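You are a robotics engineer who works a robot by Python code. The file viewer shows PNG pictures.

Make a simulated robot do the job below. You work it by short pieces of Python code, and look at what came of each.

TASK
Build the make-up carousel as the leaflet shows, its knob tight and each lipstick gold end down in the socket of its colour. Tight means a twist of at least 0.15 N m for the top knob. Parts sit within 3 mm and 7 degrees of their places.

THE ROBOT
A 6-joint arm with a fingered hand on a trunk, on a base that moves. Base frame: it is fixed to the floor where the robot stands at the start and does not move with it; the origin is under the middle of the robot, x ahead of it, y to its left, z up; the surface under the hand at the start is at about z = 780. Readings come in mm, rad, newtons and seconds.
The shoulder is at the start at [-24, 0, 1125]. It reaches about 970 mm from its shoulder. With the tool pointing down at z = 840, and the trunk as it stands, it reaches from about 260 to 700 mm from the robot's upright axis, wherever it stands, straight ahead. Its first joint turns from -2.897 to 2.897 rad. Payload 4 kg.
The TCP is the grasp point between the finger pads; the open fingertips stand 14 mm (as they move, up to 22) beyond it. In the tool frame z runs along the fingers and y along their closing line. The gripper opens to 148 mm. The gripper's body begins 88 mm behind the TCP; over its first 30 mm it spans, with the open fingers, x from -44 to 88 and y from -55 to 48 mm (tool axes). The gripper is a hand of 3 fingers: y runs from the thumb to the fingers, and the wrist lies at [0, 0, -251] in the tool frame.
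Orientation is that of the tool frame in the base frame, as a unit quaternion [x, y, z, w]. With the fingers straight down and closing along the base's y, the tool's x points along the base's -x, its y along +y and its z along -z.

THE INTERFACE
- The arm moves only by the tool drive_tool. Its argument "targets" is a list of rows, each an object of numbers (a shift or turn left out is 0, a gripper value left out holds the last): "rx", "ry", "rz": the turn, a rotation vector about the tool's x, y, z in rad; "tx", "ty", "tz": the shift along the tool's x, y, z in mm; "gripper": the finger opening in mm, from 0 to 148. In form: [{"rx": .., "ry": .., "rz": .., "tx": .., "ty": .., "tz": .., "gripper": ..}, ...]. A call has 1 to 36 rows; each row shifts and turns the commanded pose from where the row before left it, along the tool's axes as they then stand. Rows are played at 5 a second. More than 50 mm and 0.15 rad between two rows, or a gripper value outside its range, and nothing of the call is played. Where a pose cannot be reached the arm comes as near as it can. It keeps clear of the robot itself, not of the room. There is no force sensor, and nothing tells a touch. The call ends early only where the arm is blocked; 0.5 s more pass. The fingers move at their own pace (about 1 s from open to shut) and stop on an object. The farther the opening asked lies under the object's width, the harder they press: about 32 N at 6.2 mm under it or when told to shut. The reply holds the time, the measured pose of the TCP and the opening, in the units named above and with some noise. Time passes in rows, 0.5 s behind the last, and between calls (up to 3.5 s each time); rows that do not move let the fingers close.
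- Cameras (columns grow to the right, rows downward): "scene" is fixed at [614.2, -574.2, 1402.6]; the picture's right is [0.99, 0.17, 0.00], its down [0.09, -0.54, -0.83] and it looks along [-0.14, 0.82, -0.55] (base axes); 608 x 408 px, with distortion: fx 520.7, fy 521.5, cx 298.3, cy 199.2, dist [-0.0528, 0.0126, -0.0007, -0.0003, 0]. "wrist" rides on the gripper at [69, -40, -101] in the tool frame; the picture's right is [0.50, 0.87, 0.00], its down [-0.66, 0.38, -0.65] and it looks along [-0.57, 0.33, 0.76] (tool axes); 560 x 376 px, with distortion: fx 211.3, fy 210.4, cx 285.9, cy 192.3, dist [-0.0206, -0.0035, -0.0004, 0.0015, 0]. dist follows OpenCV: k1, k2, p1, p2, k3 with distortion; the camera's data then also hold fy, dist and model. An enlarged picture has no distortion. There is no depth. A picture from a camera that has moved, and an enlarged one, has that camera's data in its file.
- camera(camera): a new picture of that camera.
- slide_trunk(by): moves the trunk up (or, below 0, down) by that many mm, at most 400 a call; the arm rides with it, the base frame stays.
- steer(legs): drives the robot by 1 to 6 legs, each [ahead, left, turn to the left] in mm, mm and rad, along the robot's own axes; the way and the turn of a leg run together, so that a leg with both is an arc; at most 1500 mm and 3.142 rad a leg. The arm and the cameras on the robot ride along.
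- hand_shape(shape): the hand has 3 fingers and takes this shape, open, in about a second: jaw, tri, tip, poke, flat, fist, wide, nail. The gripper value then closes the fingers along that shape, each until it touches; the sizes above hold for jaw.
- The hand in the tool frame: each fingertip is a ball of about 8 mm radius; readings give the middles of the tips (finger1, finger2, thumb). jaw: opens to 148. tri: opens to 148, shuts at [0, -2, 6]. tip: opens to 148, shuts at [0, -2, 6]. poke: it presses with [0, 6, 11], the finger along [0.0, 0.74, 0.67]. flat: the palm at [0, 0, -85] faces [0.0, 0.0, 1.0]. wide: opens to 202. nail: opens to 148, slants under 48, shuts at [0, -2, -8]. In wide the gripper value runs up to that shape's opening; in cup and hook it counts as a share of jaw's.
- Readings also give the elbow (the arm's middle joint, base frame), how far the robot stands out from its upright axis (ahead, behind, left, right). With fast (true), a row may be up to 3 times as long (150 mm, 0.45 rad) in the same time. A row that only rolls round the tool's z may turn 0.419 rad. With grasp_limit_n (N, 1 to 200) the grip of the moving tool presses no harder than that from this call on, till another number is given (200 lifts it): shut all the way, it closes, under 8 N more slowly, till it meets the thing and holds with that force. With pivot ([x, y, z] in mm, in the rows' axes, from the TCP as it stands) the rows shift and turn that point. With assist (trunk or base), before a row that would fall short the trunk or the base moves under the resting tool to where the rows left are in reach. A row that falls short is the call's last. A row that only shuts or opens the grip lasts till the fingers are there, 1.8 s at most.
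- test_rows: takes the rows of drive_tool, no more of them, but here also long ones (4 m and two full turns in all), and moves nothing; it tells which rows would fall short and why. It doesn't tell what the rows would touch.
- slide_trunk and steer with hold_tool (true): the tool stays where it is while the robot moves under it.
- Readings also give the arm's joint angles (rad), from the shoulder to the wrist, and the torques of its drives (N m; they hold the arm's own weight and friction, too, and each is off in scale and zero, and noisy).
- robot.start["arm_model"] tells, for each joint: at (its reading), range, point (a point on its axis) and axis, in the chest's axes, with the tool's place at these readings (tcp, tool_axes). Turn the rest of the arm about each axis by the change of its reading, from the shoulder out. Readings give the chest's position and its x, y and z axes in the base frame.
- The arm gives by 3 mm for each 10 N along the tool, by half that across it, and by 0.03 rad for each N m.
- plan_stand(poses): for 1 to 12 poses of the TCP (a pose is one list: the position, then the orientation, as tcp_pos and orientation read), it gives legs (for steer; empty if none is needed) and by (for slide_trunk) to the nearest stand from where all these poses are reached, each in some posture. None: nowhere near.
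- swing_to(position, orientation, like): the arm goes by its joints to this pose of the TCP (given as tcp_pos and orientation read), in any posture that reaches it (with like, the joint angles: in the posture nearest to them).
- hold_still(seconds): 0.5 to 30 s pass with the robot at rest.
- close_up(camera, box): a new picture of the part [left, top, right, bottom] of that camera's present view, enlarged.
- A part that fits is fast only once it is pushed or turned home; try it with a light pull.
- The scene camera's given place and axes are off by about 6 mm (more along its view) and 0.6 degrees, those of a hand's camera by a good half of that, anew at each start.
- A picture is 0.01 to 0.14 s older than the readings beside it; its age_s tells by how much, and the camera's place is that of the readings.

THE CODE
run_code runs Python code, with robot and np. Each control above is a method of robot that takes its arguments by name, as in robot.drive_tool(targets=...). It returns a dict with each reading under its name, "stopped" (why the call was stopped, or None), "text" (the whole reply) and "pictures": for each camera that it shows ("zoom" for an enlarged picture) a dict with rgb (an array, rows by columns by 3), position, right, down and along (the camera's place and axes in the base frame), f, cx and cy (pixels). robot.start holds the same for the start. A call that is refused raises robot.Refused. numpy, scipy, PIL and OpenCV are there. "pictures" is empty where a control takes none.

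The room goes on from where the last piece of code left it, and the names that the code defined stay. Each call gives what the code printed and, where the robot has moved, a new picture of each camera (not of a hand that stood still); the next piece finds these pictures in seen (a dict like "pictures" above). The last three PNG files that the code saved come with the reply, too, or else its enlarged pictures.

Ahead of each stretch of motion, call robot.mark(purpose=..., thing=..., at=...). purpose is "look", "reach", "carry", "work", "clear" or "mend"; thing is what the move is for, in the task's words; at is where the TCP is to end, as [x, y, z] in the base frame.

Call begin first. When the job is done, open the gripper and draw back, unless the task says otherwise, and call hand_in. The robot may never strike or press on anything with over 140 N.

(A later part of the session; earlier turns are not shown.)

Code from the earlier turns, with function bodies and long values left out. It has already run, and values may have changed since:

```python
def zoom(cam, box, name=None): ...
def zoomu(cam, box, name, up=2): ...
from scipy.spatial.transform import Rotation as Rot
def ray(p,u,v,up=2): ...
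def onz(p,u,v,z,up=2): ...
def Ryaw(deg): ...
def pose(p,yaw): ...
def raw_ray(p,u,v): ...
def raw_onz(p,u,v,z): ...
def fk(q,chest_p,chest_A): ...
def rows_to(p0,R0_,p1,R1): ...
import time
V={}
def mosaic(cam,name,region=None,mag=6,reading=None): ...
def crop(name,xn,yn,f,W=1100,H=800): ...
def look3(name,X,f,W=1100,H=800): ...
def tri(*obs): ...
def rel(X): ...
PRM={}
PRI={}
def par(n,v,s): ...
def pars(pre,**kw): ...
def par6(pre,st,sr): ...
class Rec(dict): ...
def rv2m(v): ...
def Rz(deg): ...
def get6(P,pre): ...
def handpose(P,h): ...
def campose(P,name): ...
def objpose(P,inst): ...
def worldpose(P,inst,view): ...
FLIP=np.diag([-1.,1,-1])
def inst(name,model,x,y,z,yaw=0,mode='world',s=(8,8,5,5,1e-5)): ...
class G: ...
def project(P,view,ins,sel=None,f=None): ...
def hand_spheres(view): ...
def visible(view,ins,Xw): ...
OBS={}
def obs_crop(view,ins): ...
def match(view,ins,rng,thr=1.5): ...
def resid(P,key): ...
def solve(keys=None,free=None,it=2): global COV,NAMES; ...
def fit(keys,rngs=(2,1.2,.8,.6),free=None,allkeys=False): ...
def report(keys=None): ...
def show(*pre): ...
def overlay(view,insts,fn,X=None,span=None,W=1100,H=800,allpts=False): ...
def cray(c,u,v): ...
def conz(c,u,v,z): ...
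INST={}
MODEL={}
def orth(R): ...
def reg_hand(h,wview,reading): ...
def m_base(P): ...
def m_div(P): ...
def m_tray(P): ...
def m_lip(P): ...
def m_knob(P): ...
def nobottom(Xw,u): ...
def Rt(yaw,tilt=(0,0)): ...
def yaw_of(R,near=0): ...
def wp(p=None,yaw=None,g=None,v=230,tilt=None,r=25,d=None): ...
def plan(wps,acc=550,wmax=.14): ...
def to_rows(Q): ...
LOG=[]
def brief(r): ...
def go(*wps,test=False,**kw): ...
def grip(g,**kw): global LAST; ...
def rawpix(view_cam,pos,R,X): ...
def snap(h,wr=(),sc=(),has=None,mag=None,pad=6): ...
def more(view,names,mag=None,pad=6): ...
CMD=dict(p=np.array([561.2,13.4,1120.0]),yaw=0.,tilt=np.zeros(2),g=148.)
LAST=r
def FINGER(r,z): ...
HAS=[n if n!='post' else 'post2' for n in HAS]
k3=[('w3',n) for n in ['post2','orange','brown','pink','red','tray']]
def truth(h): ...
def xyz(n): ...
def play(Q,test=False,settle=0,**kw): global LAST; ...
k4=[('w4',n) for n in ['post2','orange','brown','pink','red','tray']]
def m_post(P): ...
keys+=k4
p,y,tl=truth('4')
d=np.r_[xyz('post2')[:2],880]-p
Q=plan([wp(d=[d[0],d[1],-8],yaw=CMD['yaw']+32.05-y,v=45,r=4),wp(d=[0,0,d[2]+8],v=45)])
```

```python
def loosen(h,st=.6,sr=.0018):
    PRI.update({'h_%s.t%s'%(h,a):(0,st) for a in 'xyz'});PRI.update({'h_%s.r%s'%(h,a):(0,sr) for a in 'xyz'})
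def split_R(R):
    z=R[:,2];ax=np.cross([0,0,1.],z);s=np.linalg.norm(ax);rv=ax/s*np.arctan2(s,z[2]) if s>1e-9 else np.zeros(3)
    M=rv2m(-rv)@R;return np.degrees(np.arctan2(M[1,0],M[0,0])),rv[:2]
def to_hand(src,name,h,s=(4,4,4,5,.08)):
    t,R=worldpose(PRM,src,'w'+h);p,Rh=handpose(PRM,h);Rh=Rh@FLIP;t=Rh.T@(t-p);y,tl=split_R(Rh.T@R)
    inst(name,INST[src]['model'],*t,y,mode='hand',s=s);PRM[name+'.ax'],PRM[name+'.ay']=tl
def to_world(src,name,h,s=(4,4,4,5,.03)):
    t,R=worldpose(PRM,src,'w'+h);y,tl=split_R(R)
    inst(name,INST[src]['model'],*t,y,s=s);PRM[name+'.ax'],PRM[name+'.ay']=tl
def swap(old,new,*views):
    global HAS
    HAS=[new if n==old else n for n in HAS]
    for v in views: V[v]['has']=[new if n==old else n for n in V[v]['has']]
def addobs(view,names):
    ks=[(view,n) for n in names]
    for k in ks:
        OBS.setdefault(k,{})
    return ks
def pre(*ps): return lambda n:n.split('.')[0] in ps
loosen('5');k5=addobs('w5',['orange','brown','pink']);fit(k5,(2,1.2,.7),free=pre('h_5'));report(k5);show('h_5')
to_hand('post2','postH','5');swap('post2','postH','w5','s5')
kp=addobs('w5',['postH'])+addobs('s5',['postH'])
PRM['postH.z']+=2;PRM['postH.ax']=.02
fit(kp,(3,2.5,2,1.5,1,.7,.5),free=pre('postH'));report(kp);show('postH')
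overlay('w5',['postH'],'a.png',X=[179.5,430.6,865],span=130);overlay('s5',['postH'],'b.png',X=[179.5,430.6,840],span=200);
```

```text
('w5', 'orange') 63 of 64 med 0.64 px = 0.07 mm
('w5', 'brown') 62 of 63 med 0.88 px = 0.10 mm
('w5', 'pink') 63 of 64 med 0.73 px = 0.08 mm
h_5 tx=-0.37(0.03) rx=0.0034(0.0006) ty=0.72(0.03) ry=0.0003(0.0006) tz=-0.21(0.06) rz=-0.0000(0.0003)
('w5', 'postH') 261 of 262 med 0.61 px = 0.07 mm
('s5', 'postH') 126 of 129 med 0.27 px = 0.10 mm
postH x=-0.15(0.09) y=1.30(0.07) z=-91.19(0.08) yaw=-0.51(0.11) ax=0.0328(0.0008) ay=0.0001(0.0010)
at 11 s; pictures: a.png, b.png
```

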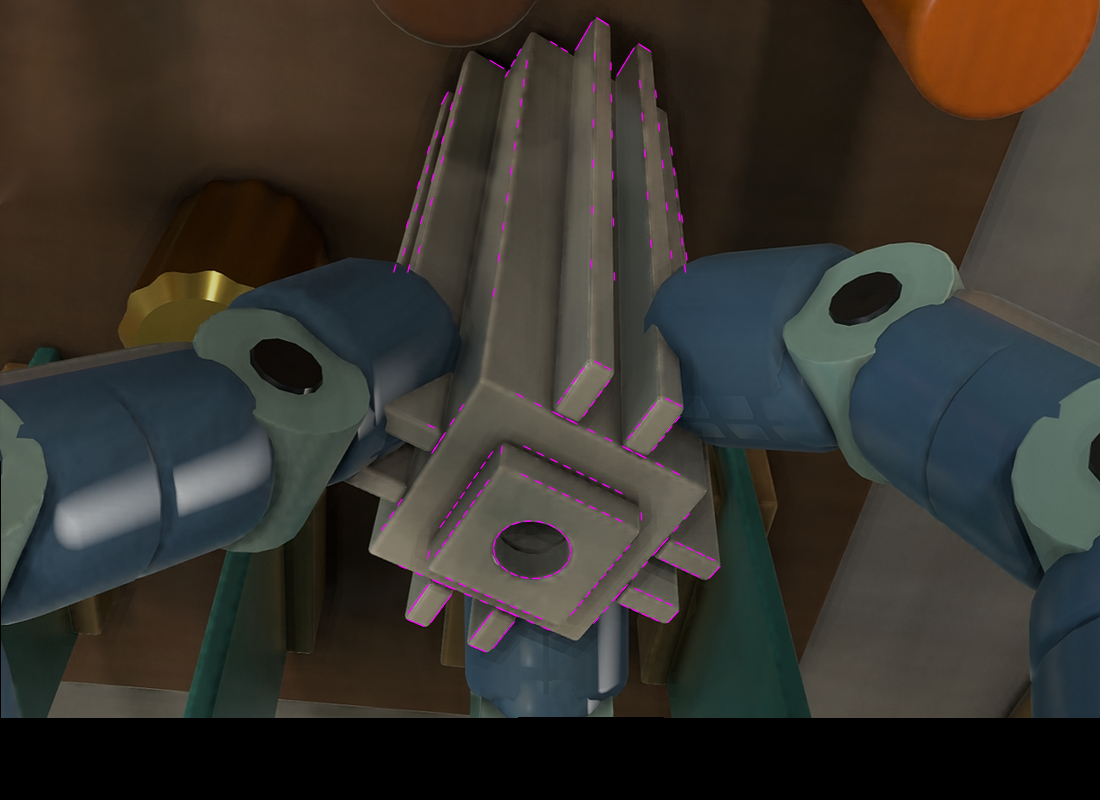

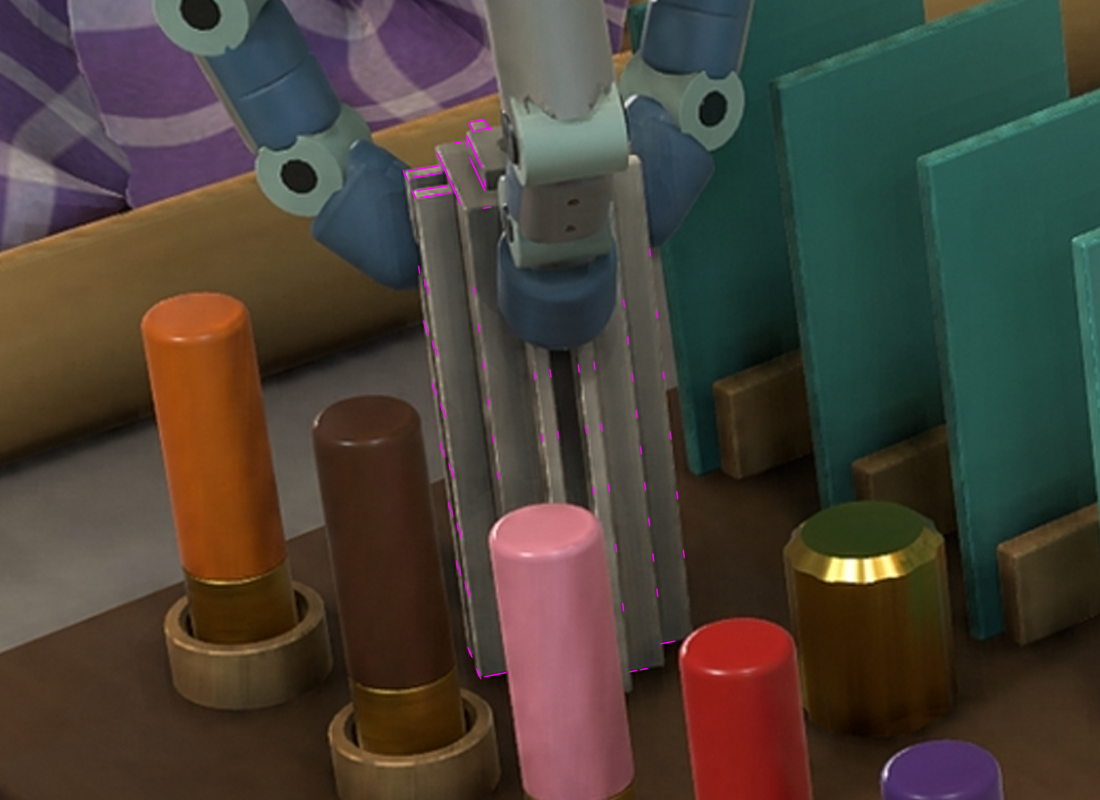

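```python
def hand_for(name,t,yaw,tilt=(0,0),near=None):
    """true hand pose that puts the held part at t, yaw"""
    to,Ro=objpose(PRM,name);Rd=rv2m([tilt[0],tilt[1],0])@Rz(yaw);Rh=Rd@Ro.T;p=np.array(t)-Rh@to
    y,tl=split_R(Rh);near=yaw if near is None else near
    return p,y+360*round((near-y)/360),tl
OFF={}
def offs(h):
    p,y,tl=truth(h);OFF.update(p=p-CMD['p'],yaw=y-CMD['yaw'],tilt=tl-CMD['tilt']);print('true-cmd',OFF['p'],'yaw %.2f'%OFF['yaw'],'tilt mrad',OFF['tilt']*1000)
def cw(p,yaw,tilt=(0,0),**kw): return wp(np.array(p)-OFF['p'],yaw-OFF['yaw'],tilt=np.array(tilt)-OFF['tilt'],**kw)
offs('5')
B=xyz('base');p,y,tl=hand_for('postH',B+[0,0,116.3+13],PRM['base.yaw']-90);print(p,y,tl)
robot.mark(purpose='carry',thing='centre post',at=p.tolist())
W=[wp(d=[0,0,140],v=160,r=50),cw(p+[-60,45,15],y,tl,r=50),cw(p,y,tl,v=120)]
go(*W,test=True);go(*W,settle=2)
snap('6',wr=['postH','base'],sc=['postH','base'],pad=6);loosen('6')
overlay('w6',['postH','base'],'a.png');overlay('s6',['postH','base'],'b.png',X=B+[0,0,140],span=200);
```

```text
true-cmd [ 0.55 -1.01  0.5 ] yaw 0.46 tilt mrad [4.83 4.54]
[ 701.05    0.8  1018.03] -31.037445285507644 [-0.03  0.02]
22 rows every row is in reach
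fingertips at the last pose, as now bent (base frame): [[692.0, 19.0, 1015.0], [723.0, 0.0, 1015.0], [692.0, -15.0, 1016.0]]
24 rows
t 15.7 tcp [ 702.5    1.6 1018.4] -cmd [ 2.   -0.21  0.87] yaw -31.47 (cmd -31.50) tilt mrad [-32.74   9.22] gap 31.5 stopped None
   tips [[17.2, 9.8, 3.9], [-18.5, 10.8, 4.1], [-0.6, -18.6, 3.4]] tq [1.59, -26.2, -0.45, -8.81, -0.07, -0.04, -0.04] q [0.365, 0.649, 0.0, 1.192, 0.019, 1.19, -0.853]
hand 6 (array([-0.26, -0.1 ,  0.36]), array([ 1.26, -1.04,  0.15]))
at 16 s; pictures: scene, wrist, a.png, b.png
```

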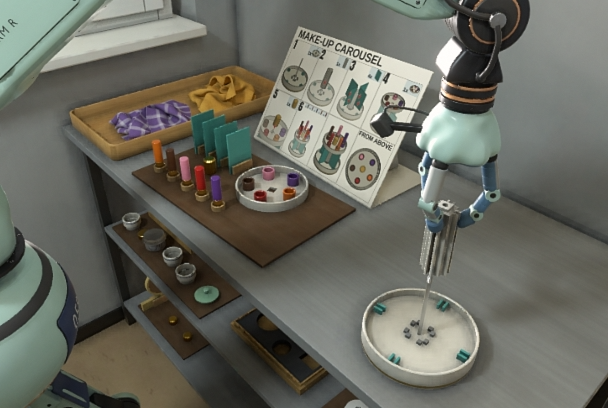

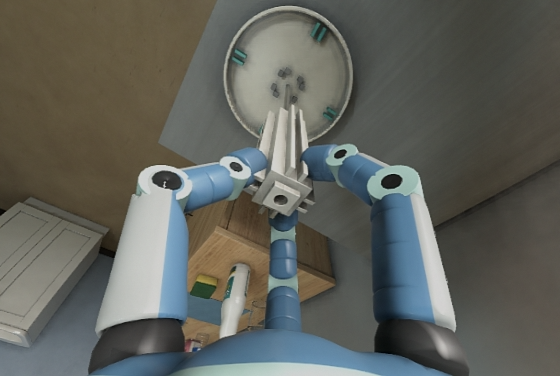

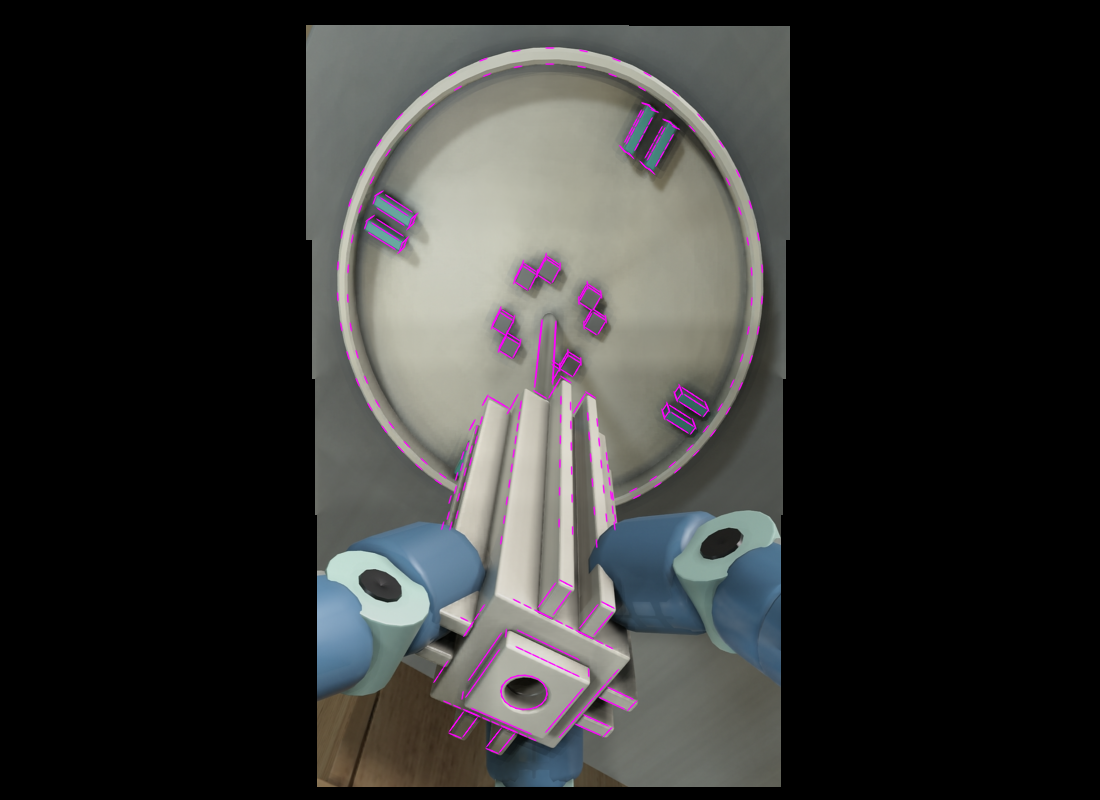

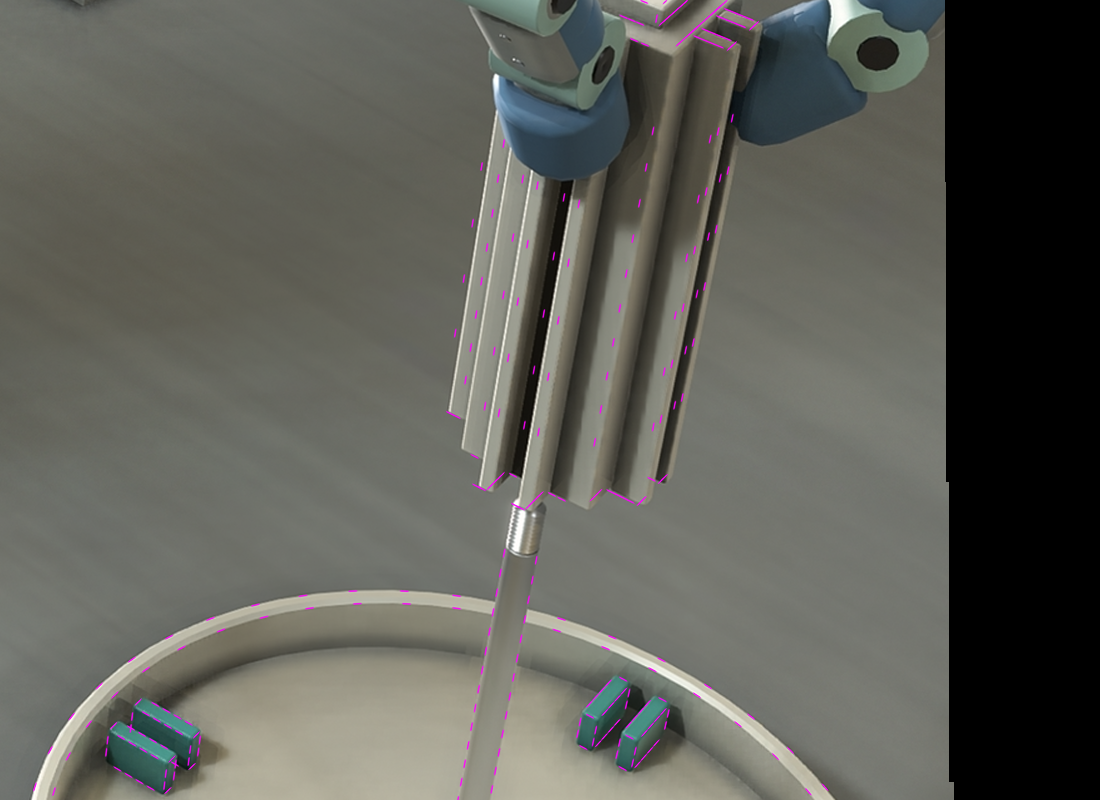

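```python
to_hand('postH','postH2','6');swap('postH','postH2','w6','s6')
kb=addobs('w6',['base'])+addobs('s6',['base']);kq=addobs('w6',['postH2'])+addobs('s6',['postH2'])
fit(kb,(1.5,1,.7),free=pre('h_6'));fit(kq,(1.5,1.2,1,.7,.5),free=pre('postH2'))
keys+=k5+kp+kb+kq
t=time.time();fit(kb+kq,(.6,.5),allkeys=True);print(time.time()-t)
report(kb+kq);show('sc','wm','h_5','h_6','base','postH','postH2')
def where(n,h):
    t,R=worldpose(PRM,n,'w'+h);y,tl=split_R(R);print(n,'at',t,'yaw %.2f'%y,'tilt mrad',tl*1000);return t,y,tl
where('postH2','6');print(xyz('base'));offs('6')
overlay('w6',['postH2','base'],'a.png',X=B+[0,0,140],span=120);overlay('s6',['postH2','base'],'b.png',X=B+[0,0,160],span=180);
```

```text
28.05965256690979
('w6', 'base') 346 of 354 med 0.40 px = 0.09 mm
('s6', 'base') 384 of 385 med 0.47 px = 0.12 mm
('w6', 'postH2') 266 of 268 med 0.57 px = 0.06 mm
('s6', 'postH2') 208 of 209 med 0.31 px = 0.07 mm
sc tx=-5.82(0.92) rx=0.0015(0.0006) ty=11.51(0.93) ry=0.0043(0.0011) tz=-7.64(1.25) rz=-0.0012(0.0008)
wm tx=0.85(0.71) rx=-0.0024(0.0007) ty=0.91(0.72) ry=0.0029(0.0010) tz=3.26(1.07) rz=0.0030(0.0011)
h_5 tx=-0.34(0.28) rx=0.0024(0.0008) ty=0.62(0.28) ry=-0.0000(0.0008) tz=-0.18(0.25) rz=-0.0001(0.0007)
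h_6 tx=0.10(0.47) rx=0.0001(0.0011) ty=-0.05(0.47) ry=0.0003(0.0008) tz=-0.24(0.29) rz=0.0006(0.0010)
base x=700.33(0.76) y=-0.35(0.92) z=797.38(1.08) yaw=58.45(0.08)
postH x=0.08(0.75) y=1.48(0.78) z=-91.35(1.06) yaw=-0.49(0.13) ax=0.0331(0.0010) ay=-0.0003(0.0012)
postH2 x=0.62(0.75) y=2.31(0.77) z=-91.55(1.06) yaw=0.12(0.13) ax=0.0344(0.0010) ay=-0.0017(0.0011)
postH2 at [703.44   0.27 926.78] yaw -31.29 tilt mrad [ -2.92 -11.02]
[700.33  -0.35 797.38]
true-cmd [ 1.97 -0.31  0.81] yaw 0.08 tilt mrad [ 1.54 -3.91]
at 16 s; pictures: a.png, b.png
```

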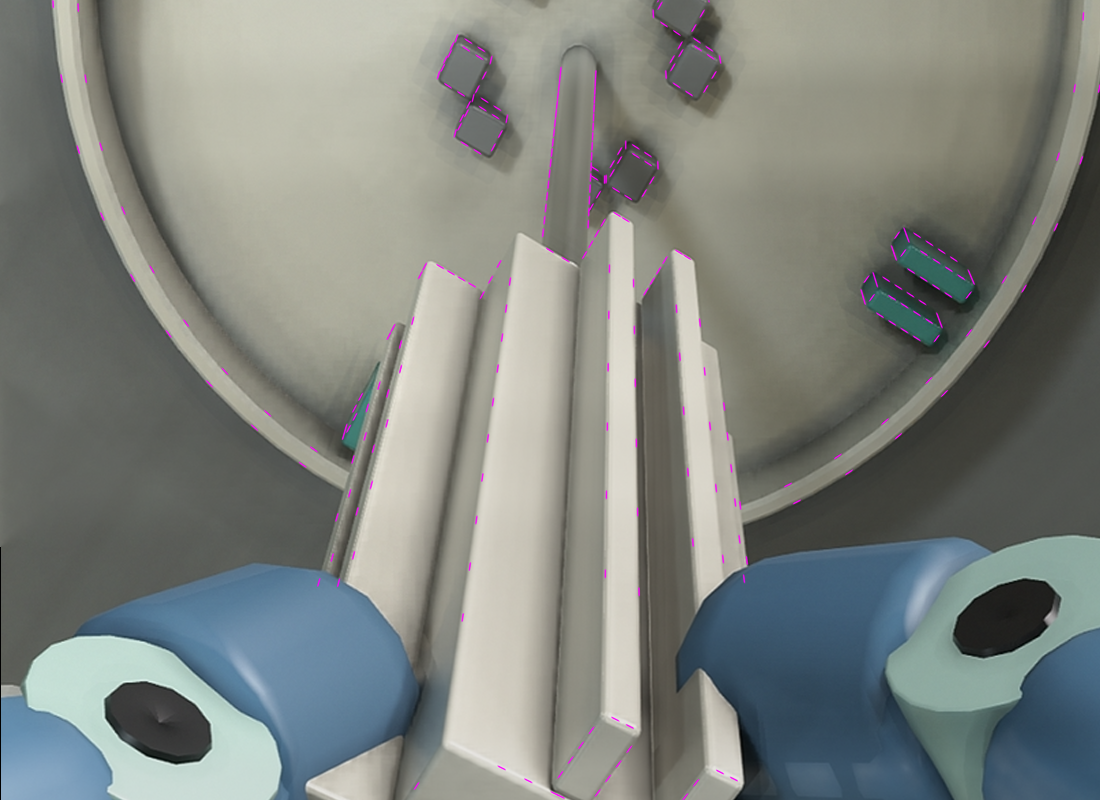

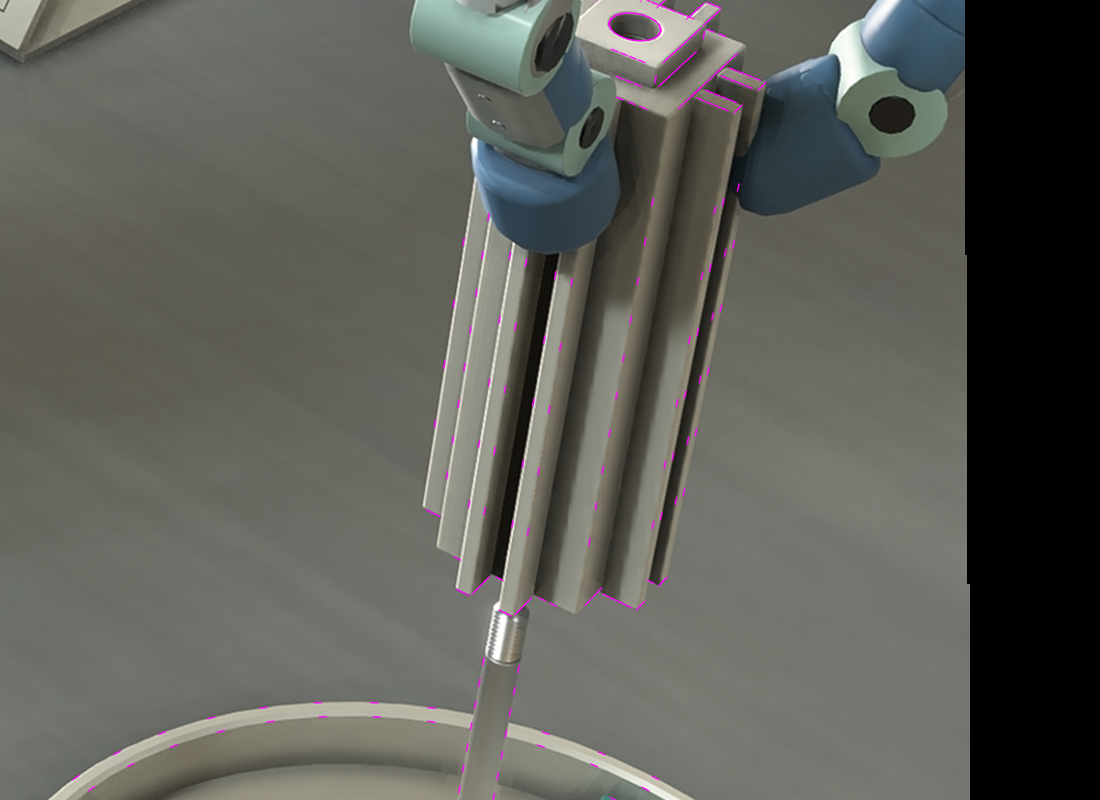

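```python
NH=[6]
def measure(held,statics,scene=True,sc_statics=(),rng=(2,1.5,1,.7,.5),s=(2,2,3,3,.03),pad=7,hs=(2,1.2,.7,.5)):
    """new pictures; fits the hand against fixed parts and the held part in the hand"""
    global keys
    NH[0]+=1;h=str(NH[0]);new=None
    hl=[held] if held else []
    snap(h,wr=hl+list(statics),sc=(hl if scene else [])+list(sc_statics),pad=pad);loosen(h)
    ks=addobs('w'+h,statics);fit(ks,hs,free=pre('h_'+h));kh=[]
    if held:
        new=held.split('@')[0]+'@'+h;to_hand(held,new,h,s);swap(held,new,'w'+h,'s'+h)
        kh=addobs('w'+h,[new])+(addobs('s'+h,[new]) if scene else [])
        fit(kh,rng,free=pre(new));fit(ks+kh,(.5,),free=pre(new,'h_'+h));where(new,h);show(new)
    report(ks+kh);offs(h);KEYS[h]=ks+kh
    return h,new
KEYS={}
B=xyz('base');BY=PRM['base.yaw']
p,y,tl=hand_for('postH2',B+[0,0,116.3+3],BY-90)
robot.mark(purpose='carry',thing='centre post',at=p.tolist())
go(cw(p,y,tl,v=25),settle=1)
h,H=measure('postH2',['base']);print(B,BY-90)
overlay('w'+h,[H,'base'],'a.png',X=B+[0,0,140],span=120);overlay('s'+h,[H,'base'],'b.png',X=B+[0,0,150],span=180);
```

```text
4 rows
t 16.6 tcp [ 700.6    0.6 1008.5] -cmd [ 2.19 -0.32  1.06] yaw -31.47 (cmd -31.75) tilt mrad [-30.57  16.93] gap 31.5 stopped None
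   tips [[16.3, 11.4, 4.1], [-18.5, 10.8, 4.1], [-0.6, -18.6, 3.4]] tq [1.63, -25.99, -0.28, -9.01, 0.02, 0.0, -0.05] q [0.363, 0.66, 0.0, 1.204, 0.019, 1.178, -0.853]
hand 7 (array([-0.2 ,  1.46, -0.58]), array([-2.73, -0.47,  0.82]))
postH2@7 at [700.75  -0.19 916.81] yaw -31.53 tilt mrad [-5.72 -2.54]
postH2@7 x=0.75(0.09) y=2.40(0.07) z=-91.53(0.12) yaw=-0.14(0.10) ax=0.0335(0.0007) ay=-0.0022(0.0009)
('w7', 'base') 319 of 329 med 0.35 px = 0.08 mm
('w7', 'postH2@7') 271 of 272 med 0.59 px = 0.07 mm
('s7', 'postH2@7') 211 of 211 med 0.39 px = 0.08 mm
true-cmd [1.99 0.28 0.93] yaw 0.35 tilt mrad [-3.27 -6.67]
[700.33  -0.35 797.38] -31.546986602341853
at 17 s; pictures: scene, wrist, a.png, b.png
```

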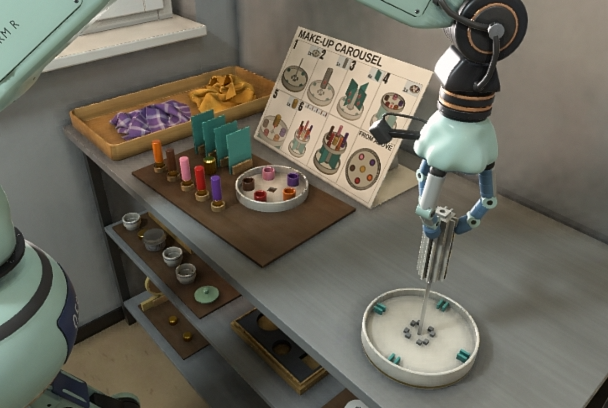

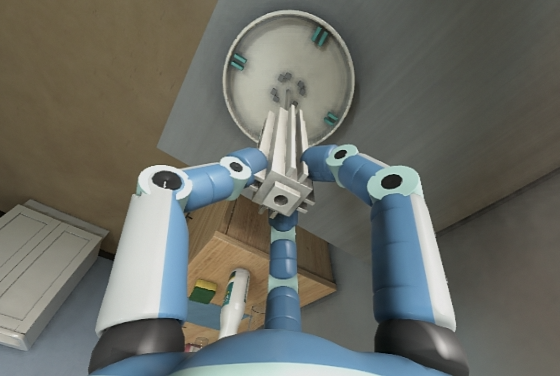

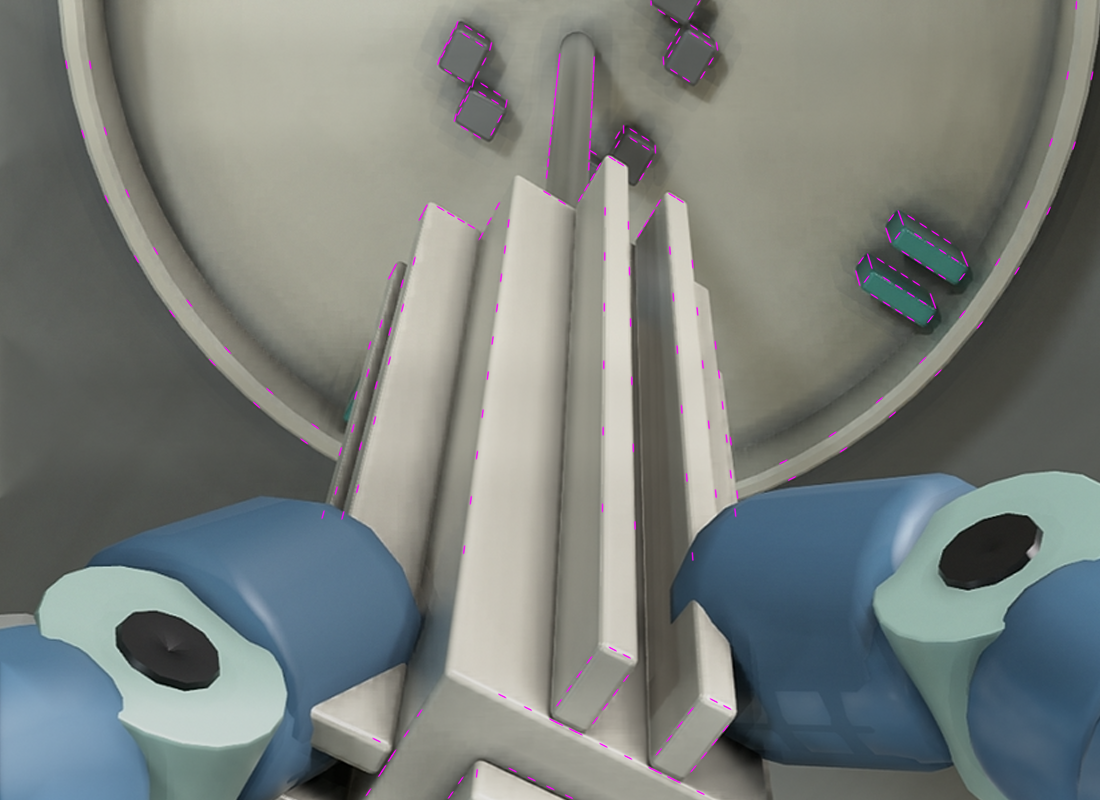

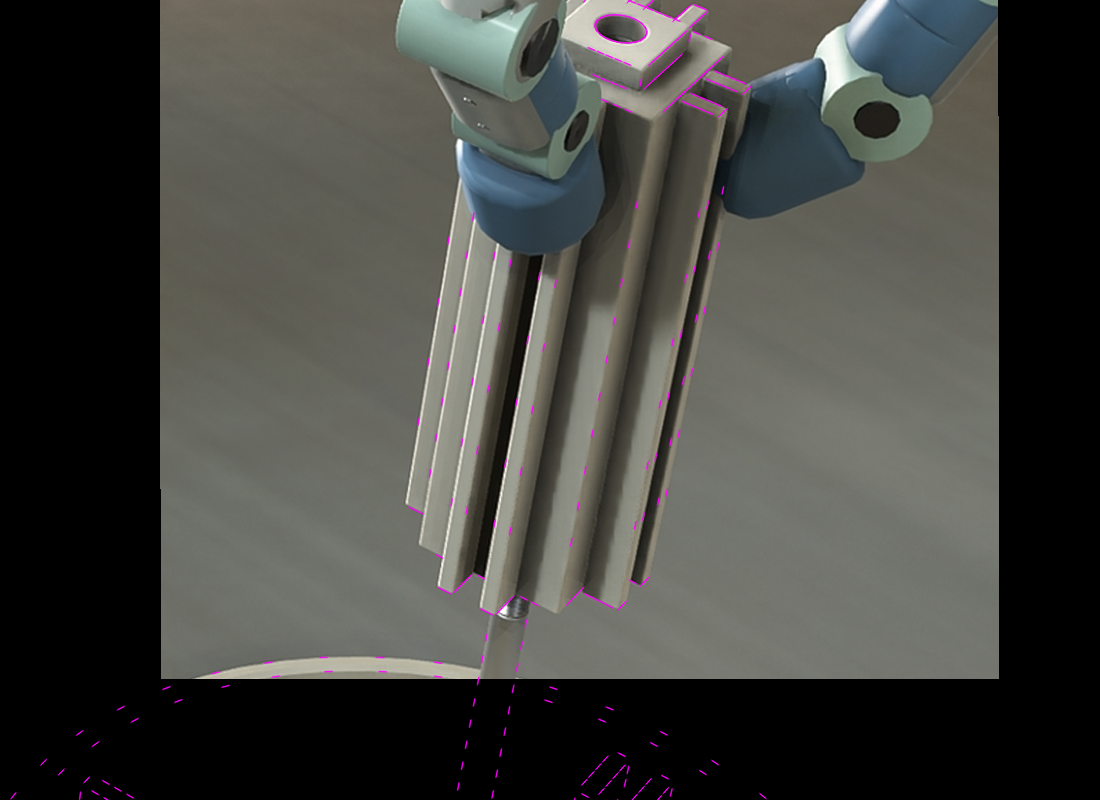

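```python
p,y,tl=hand_for(H,B+[0,0,116.3-8],BY-90)
robot.mark(purpose='carry',thing='centre post',at=(p-[0,0,100]).tolist())
r=go(cw(p,y,tl,v=25))
dz=r['tcp_pos'][2]-CMD['p'][2]
if abs(dz-1)<1.5:
    p,y,tl=hand_for(H,B+[0,0,9],BY-90);r=go(cw(p,y,tl,v=70),settle=1)
    h,H=measure(H,['base']);print(B,BY-90)
    overlay('w'+h,[H,'base'],'a.png',X=B+[0,0,40],span=140);overlay('s'+h,[H,'base'],'b.png',X=B+[0,0,50],span=180);
```

```text
3 rows
t 17.5 tcp [699.4  -0.8 997.9] -cmd [ 1.18 -1.03  1.59] yaw -31.32 (cmd -31.76) tilt mrad [-27.87  26.5 ] gap 31.5 stopped None
   tips [[16.3, 11.4, 4.1], [-18.5, 10.8, 4.1], [-0.6, -18.6, 3.4]] tq [2.1, -26.26, -0.57, -8.86, 0.1, 0.02, -0.16] q [0.368, 0.677, 0.0, 1.203, 0.03, 1.171, -0.862]
9 rows
t 19.5 tcp [701.4   1.3 897.3] -cmd [3.18 1.07 0.29] yaw -31.32 (cmd -31.76) tilt mrad [-27.87  26.5 ] gap 31.5 stopped None
   tips [[16.3, 11.4, 4.1], [-18.5, 10.8, 4.1], [-0.6, -18.6, 3.4]] tq [1.85, -27.54, -0.39, -8.06, 0.07, 0.01, -0.03] q [0.36, 0.805, 0.0, 1.267, 0.031, 0.977, -0.859]
hand 8 (array([-0.44, -1.27, -0.31]), array([ 2.69,  0.04, -1.06]))
postH2@8 at [700.41   0.17 805.37] yaw -31.61 tilt mrad [2.65 5.33]
postH2@8 x=0.64(0.07) y=2.41(0.06) z=-91.25(0.09) yaw=-0.22(0.10) ax=0.0348(0.0007) ay=-0.0032(0.0009)
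('w8', 'base') 189 of 196 med 0.40 px = 0.06 mm
('w8', 'postH2@8') 254 of 255 med 0.41 px = 0.05 mm
('s8', 'postH2@8') 198 of 201 med 0.31 px = 0.07 mm
true-cmd [ 2.79  0.53 -0.36] yaw 0.37 tilt mrad [-1.17  0.22]
[700.33  -0.35 797.38] -31.546986602341853
at 20 s; pictures: scene, wrist, a.png, b.png
```

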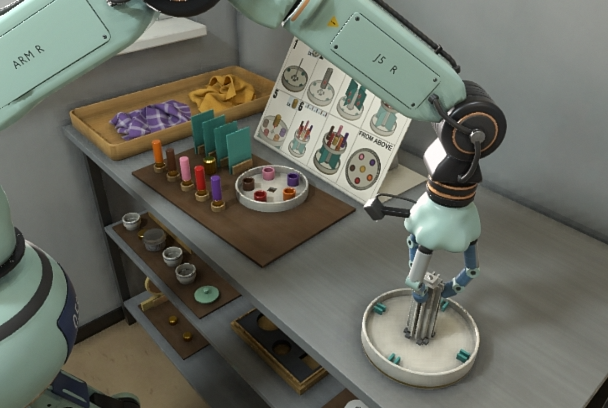

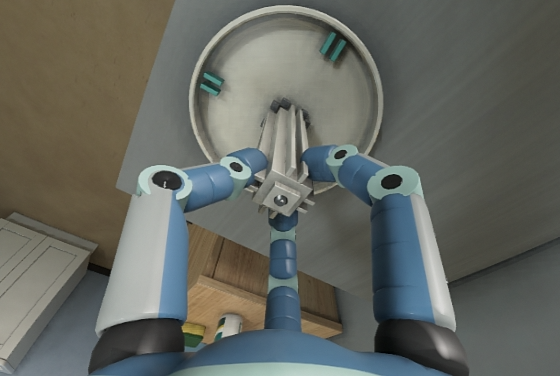

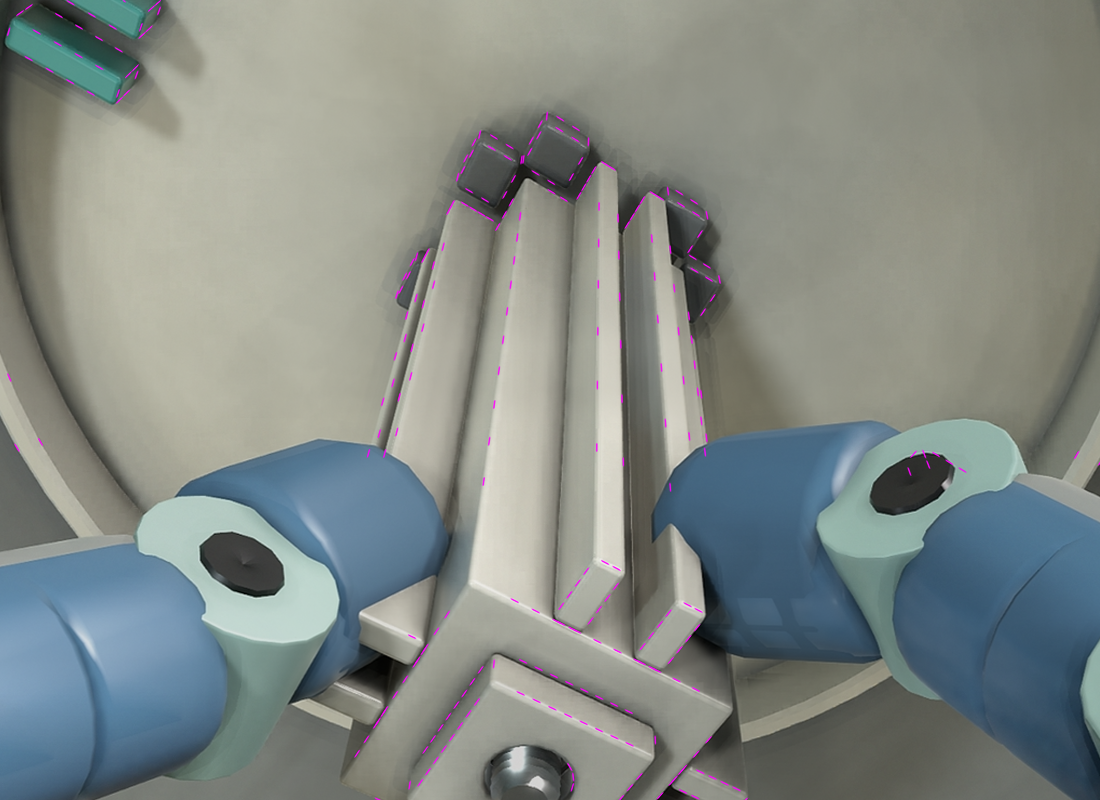

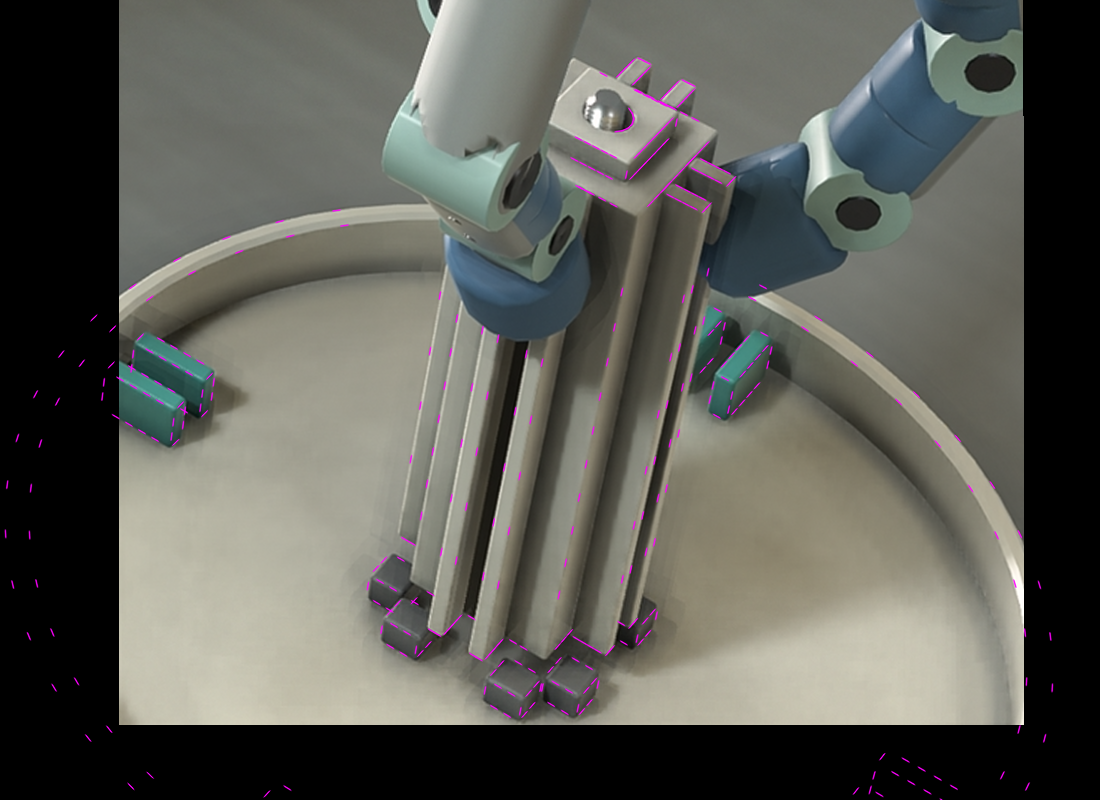

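```python
p,y,tl=hand_for(H,B+[0,0,-3.5],BY-90)
robot.mark(purpose='work',thing='centre post',at=(p+[0,0,3.5]).tolist())
r=go(cw(p+[0,0,9.5],y,tl,v=15,r=1),cw(p,y,tl,v=15),settle=1)
h,H=measure(H,['base']);print(B,BY-90)
overlay('w'+h,[H,'base'],'a.png',X=B+[0,0,40],span=140);overlay('s'+h,[H,'base'],'b.png',X=B+[0,0,50],span=180);
```

```text
6 rows
t 20.8 tcp [699.7  -0.3 889.1] -cmd [ 2.04 -0.25  3.59] yaw -31.47 (cmd -31.70) tilt mrad [-23.71  19.15] gap 31.5 stopped None
   tips [[16.3, 11.4, 4.1], [-17.9, 10.4, 3.3], [0.3, -18.2, 3.6]] tq [1.93, -24.8, -0.47, -7.37, -0.06, 0.12, -0.02] q [0.36, 0.81, 0.0, 1.285, 0.031, 0.946, -0.86]
hand 9 (array([ 1.36,  0.14, -0.25]), array([-1.53, -2.35,  0.39]))
postH2@9 at [700.52  -0.5  797.12] yaw -31.42 tilt mrad [-0.84 -1.01]
postH2@9 x=0.57(0.08) y=2.48(0.06) z=-91.19(0.09) yaw=-0.00(0.10) ax=0.0302(0.0008) ay=-0.0027(0.0010)
('w9', 'base') 180 of 180 med 0.48 px = 0.07 mm
('w9', 'postH2@9') 228 of 230 med 0.43 px = 0.05 mm
('s9', 'postH2@9') 184 of 189 med 0.34 px = 0.08 mm
true-cmd [2.63 0.04 2.83] yaw 0.28 tilt mrad [ 1.65 -3.65]
[700.33  -0.35 797.38] -31.546986602341853
at 21 s; pictures: scene, wrist, a.png, b.png
```

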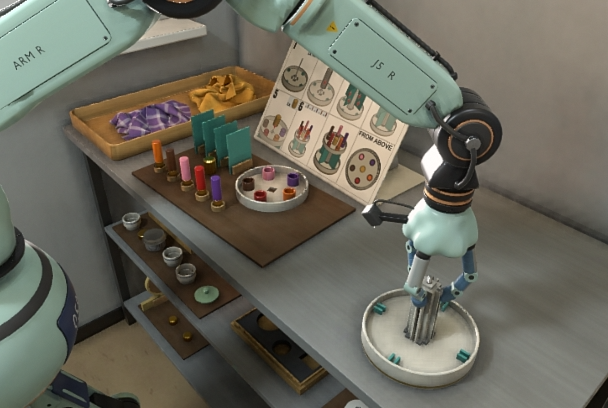

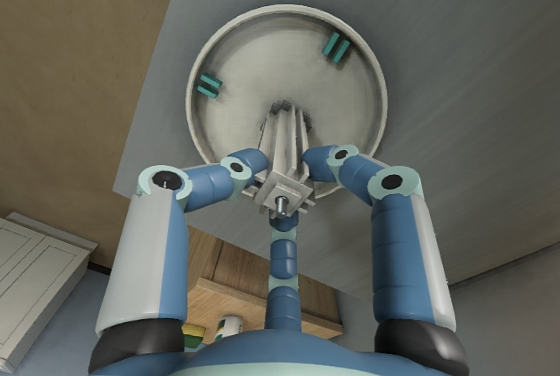

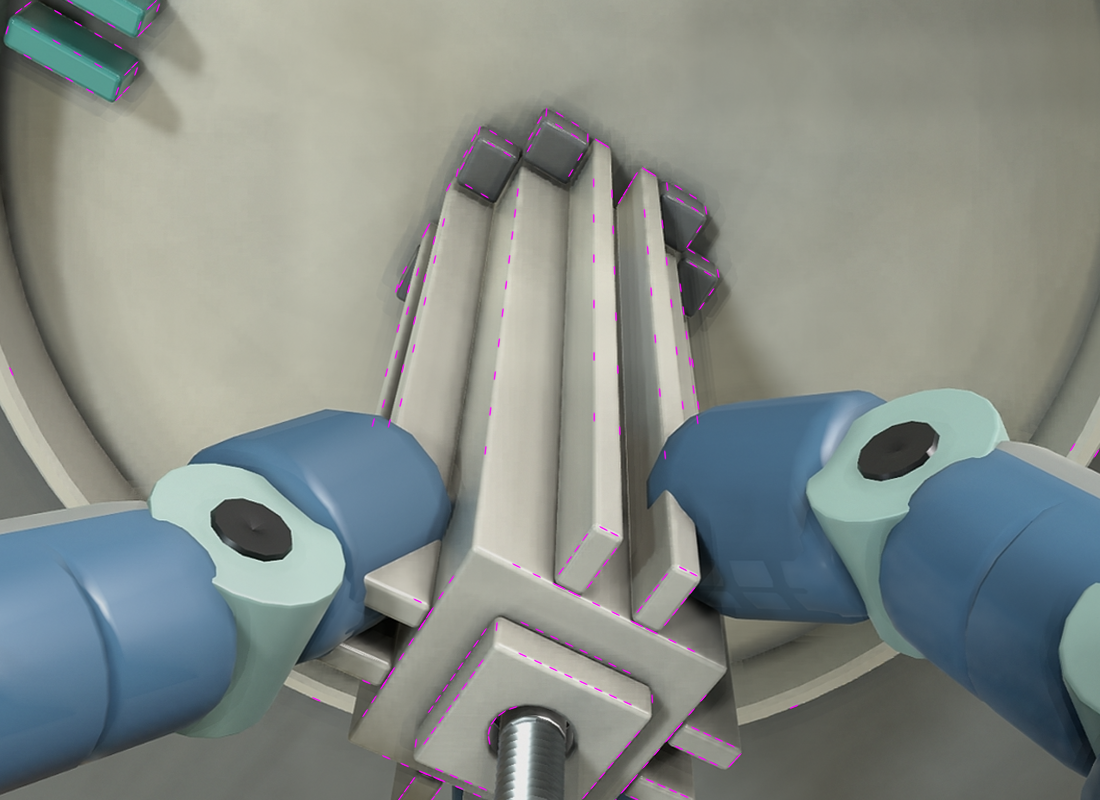

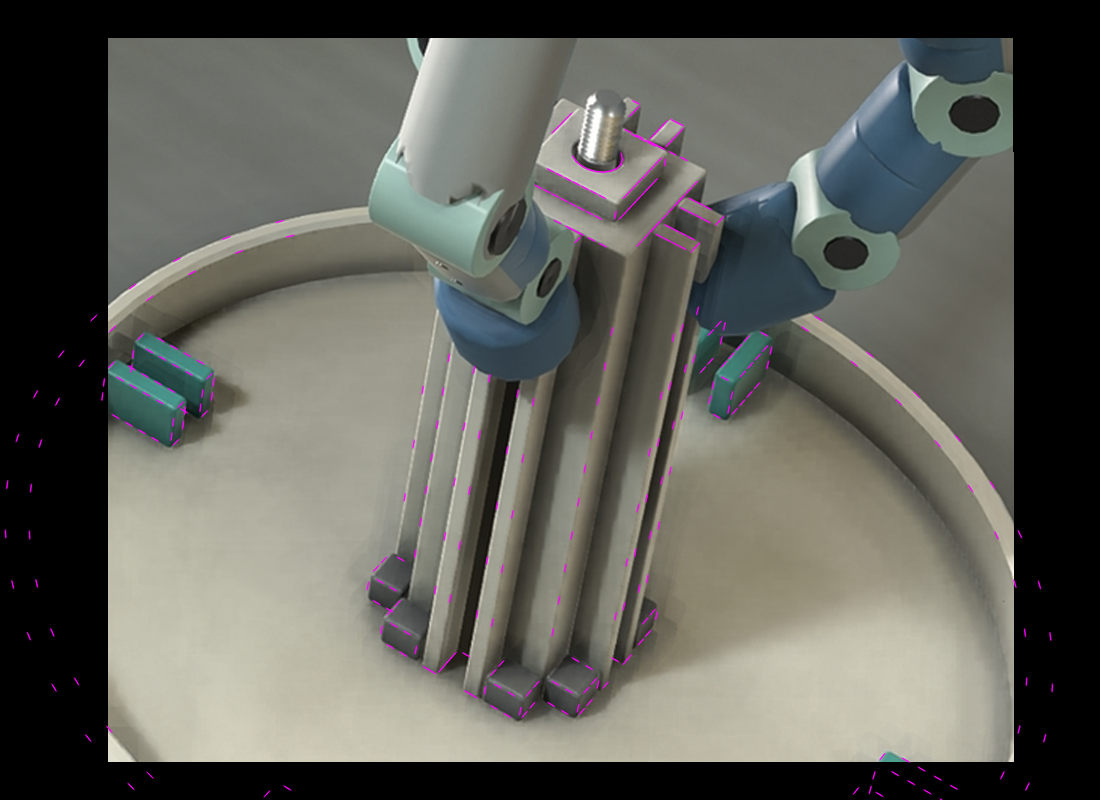

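```python
_plan=plan
def plan(wps,**kw):
    Q=_plan(wps,**kw);lv=[CMD['g']]+[w['g'] for w in wps if w['g'] is not None];cur=0
    g=Q[:,6].copy()
    for i in range(1,len(Q)):   # the opening changes in one step, as its stretch begins
        if cur+1<len(lv) and abs(g[i]-lv[cur])>1e-6 and (cur==0 or reached): cur+=1;reached=False
        if cur>0 and not reached and (i==len(Q)-1 or cur+1>=len(lv) or (g[i+1]-g[i])*(lv[cur]-lv[cur-1])<=1e-6): reached=True
        Q[i,6]=lv[cur]
    Q[-1,6]=lv[-1];return Q
def steps(Q,*ev):
    """ev: (row, opening)"""
    Q[1:,6]=Q[0,6]
    for i,g in ev: Q[i:,6]=g
    return Q
def div_grasp(n,side,depth=6):
    t,R=objpose(PRM,n);y=PRM[n+'.yaw'];top=t+R@[0,0,PRM['D.h']];return top+Rz(y)@[9*side,2.3,-depth],y
OFFM=dict(p=np.array([.6,-1.4,.9]),yaw=.35,tilt=np.array([.002,.002]));OFFB=dict(p=np.array([2.3,0,.5]),yaw=.3,tilt=np.array([0,-.003]))
to_world(H,'postB',h,s=(1,1,.5,1,.01));swap(H,'postB')
OFF.update(OFFM)
g,y=div_grasp('d4',1);print(g,y)
robot.mark(purpose='clear',thing='centre post',at=[700,0,892])
play(steps(np.vstack([plan([wp(d=[0,0,3],v=15)])]),(1,58)))
robot.mark(purpose='reach',thing='divider 1',at=(g+[0,0,28]).tolist())
Q=plan([wp(d=[0,0,75],v=150,r=35),cw(g+[25,-30,75],y,r=40),cw(g+[0,0,28],y,v=120)]);steps(Q,(8,40))
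play(Q,test=True);play(Q,settle=1)
h,_=measure(None,['tray','knob','purple','red','d4','d3'])
overlay('w'+h,['d4','d3'],'a.png',X=g,span=170);
```

```text
[306.24 459.57 877.14] 53.303918700092616
2 rows
t 21.7 tcp [700.2   2.1 887.6] -cmd [ 2.54  2.15 -0.91] yaw -31.32 (cmd -31.70) tilt mrad [-23.72  19.11] gap 52.8 stopped None
   tips [[28.4, 16.6, 5.5], [-29.1, 17.2, 4.9], [-0.6, -26.8, 3.0]] tq [4.22, -25.59, -0.3, -6.12, -1.25, 0.87, -0.04] q [0.36, 0.808, 0.0, 1.286, 0.035, 0.942, -0.862]
18 rows every row is in reach
fingertips at the last pose, as now bent (base frame): [[272.0, 446.0, 900.0], [310.0, 497.0, 900.0], [333.0, 440.0, 901.0]]
19 rows
t 26.1 tcp [304.7 460.7 905.4] -cmd [-0.94 -0.27  1.16] yaw 52.87 (cmd 52.95) tilt mrad [0. 0.] gap 40.1 stopped None
   tips [[23.8, 13.9, 6.7], [-24.0, 14.3, 6.4], [-0.1, -28.3, 6.8]] tq [-0.45, -25.17, -0.34, -8.04, 0.14, 0.05, -0.15] q [-0.682, 0.768, 0.0, 1.363, -0.105, 0.911, -1.215]
hand 10 (array([ 0.04,  1.1 , -1.75]), array([2.04, 0.96, 2.01]))
Traceback (most recent call last):
  File "code35", line 27, in <module>
    h,_=measure(None,['tray','knob','purple','red','d4','d3'])
        ~~~~~~~^^^^^^^^^^^^^^^^^^^^^^^^^^^^^^^^^^^^^^^^^^^^^^^
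  File "code32", line 9, in measure
    ks=addobs('w'+h,statics);fit(ks,hs,free=pre('h_'+h));kh=[]
                             ~~~^^^^^^^^^^^^^^^^^^^^^^^^
  File "code10", line 24, in crop
    acc=np.zeros((H,W,3),np.float32); ws=np.zeros((H,W),np.float32)
ValueError: negative dimensions are not allowed
at 26 s; pictures: scene, wrist, 379_zoom.png, 380_zoom.png, 381_zoom.png
```

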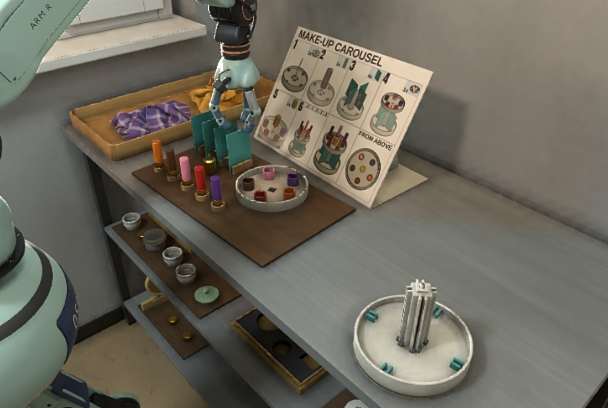

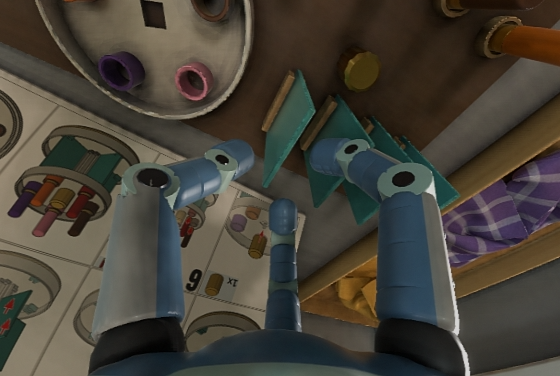

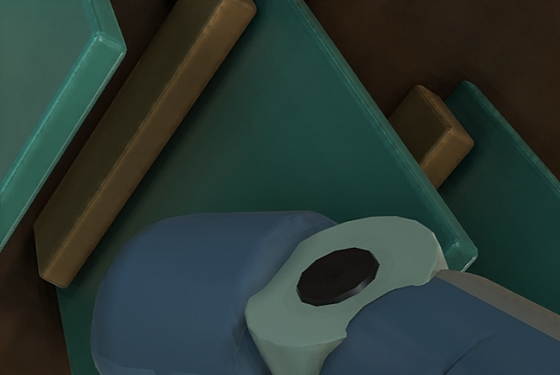

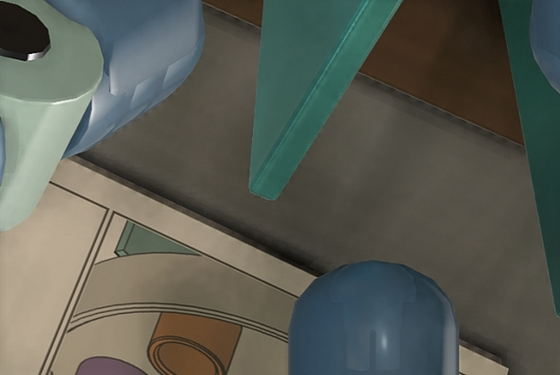

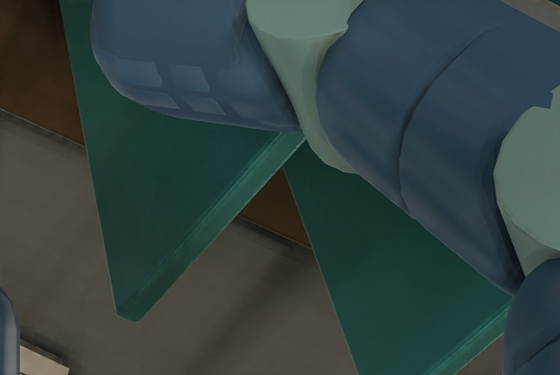

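```python
_obs_crop=obs_crop
def inview(view,n):
    x,tn,Xw,dep=project(PRM,view,n);lim=[1.3,.88] if V[view]['cam']=='wrist' else [.58,.39]
    return ((abs(x)<lim).all(1)&(dep>20)).sum()>15
def addobs(view,names):
    ks=[(view,n) for n in names if inview(view,n)]
    for k in ks: OBS.setdefault(k,{})
    return ks
for k in list(OBS):
    if k[0]=='w10' and not inview(*k): del OBS[k]
h='10'
mosaic('scene','s10',(345,270,485,400))
c=overlay('s10',['base','postB'],'a.png',X=B+[-8,-14,30],span=230)
```

```text
at 26 s; pictures: a.png
```

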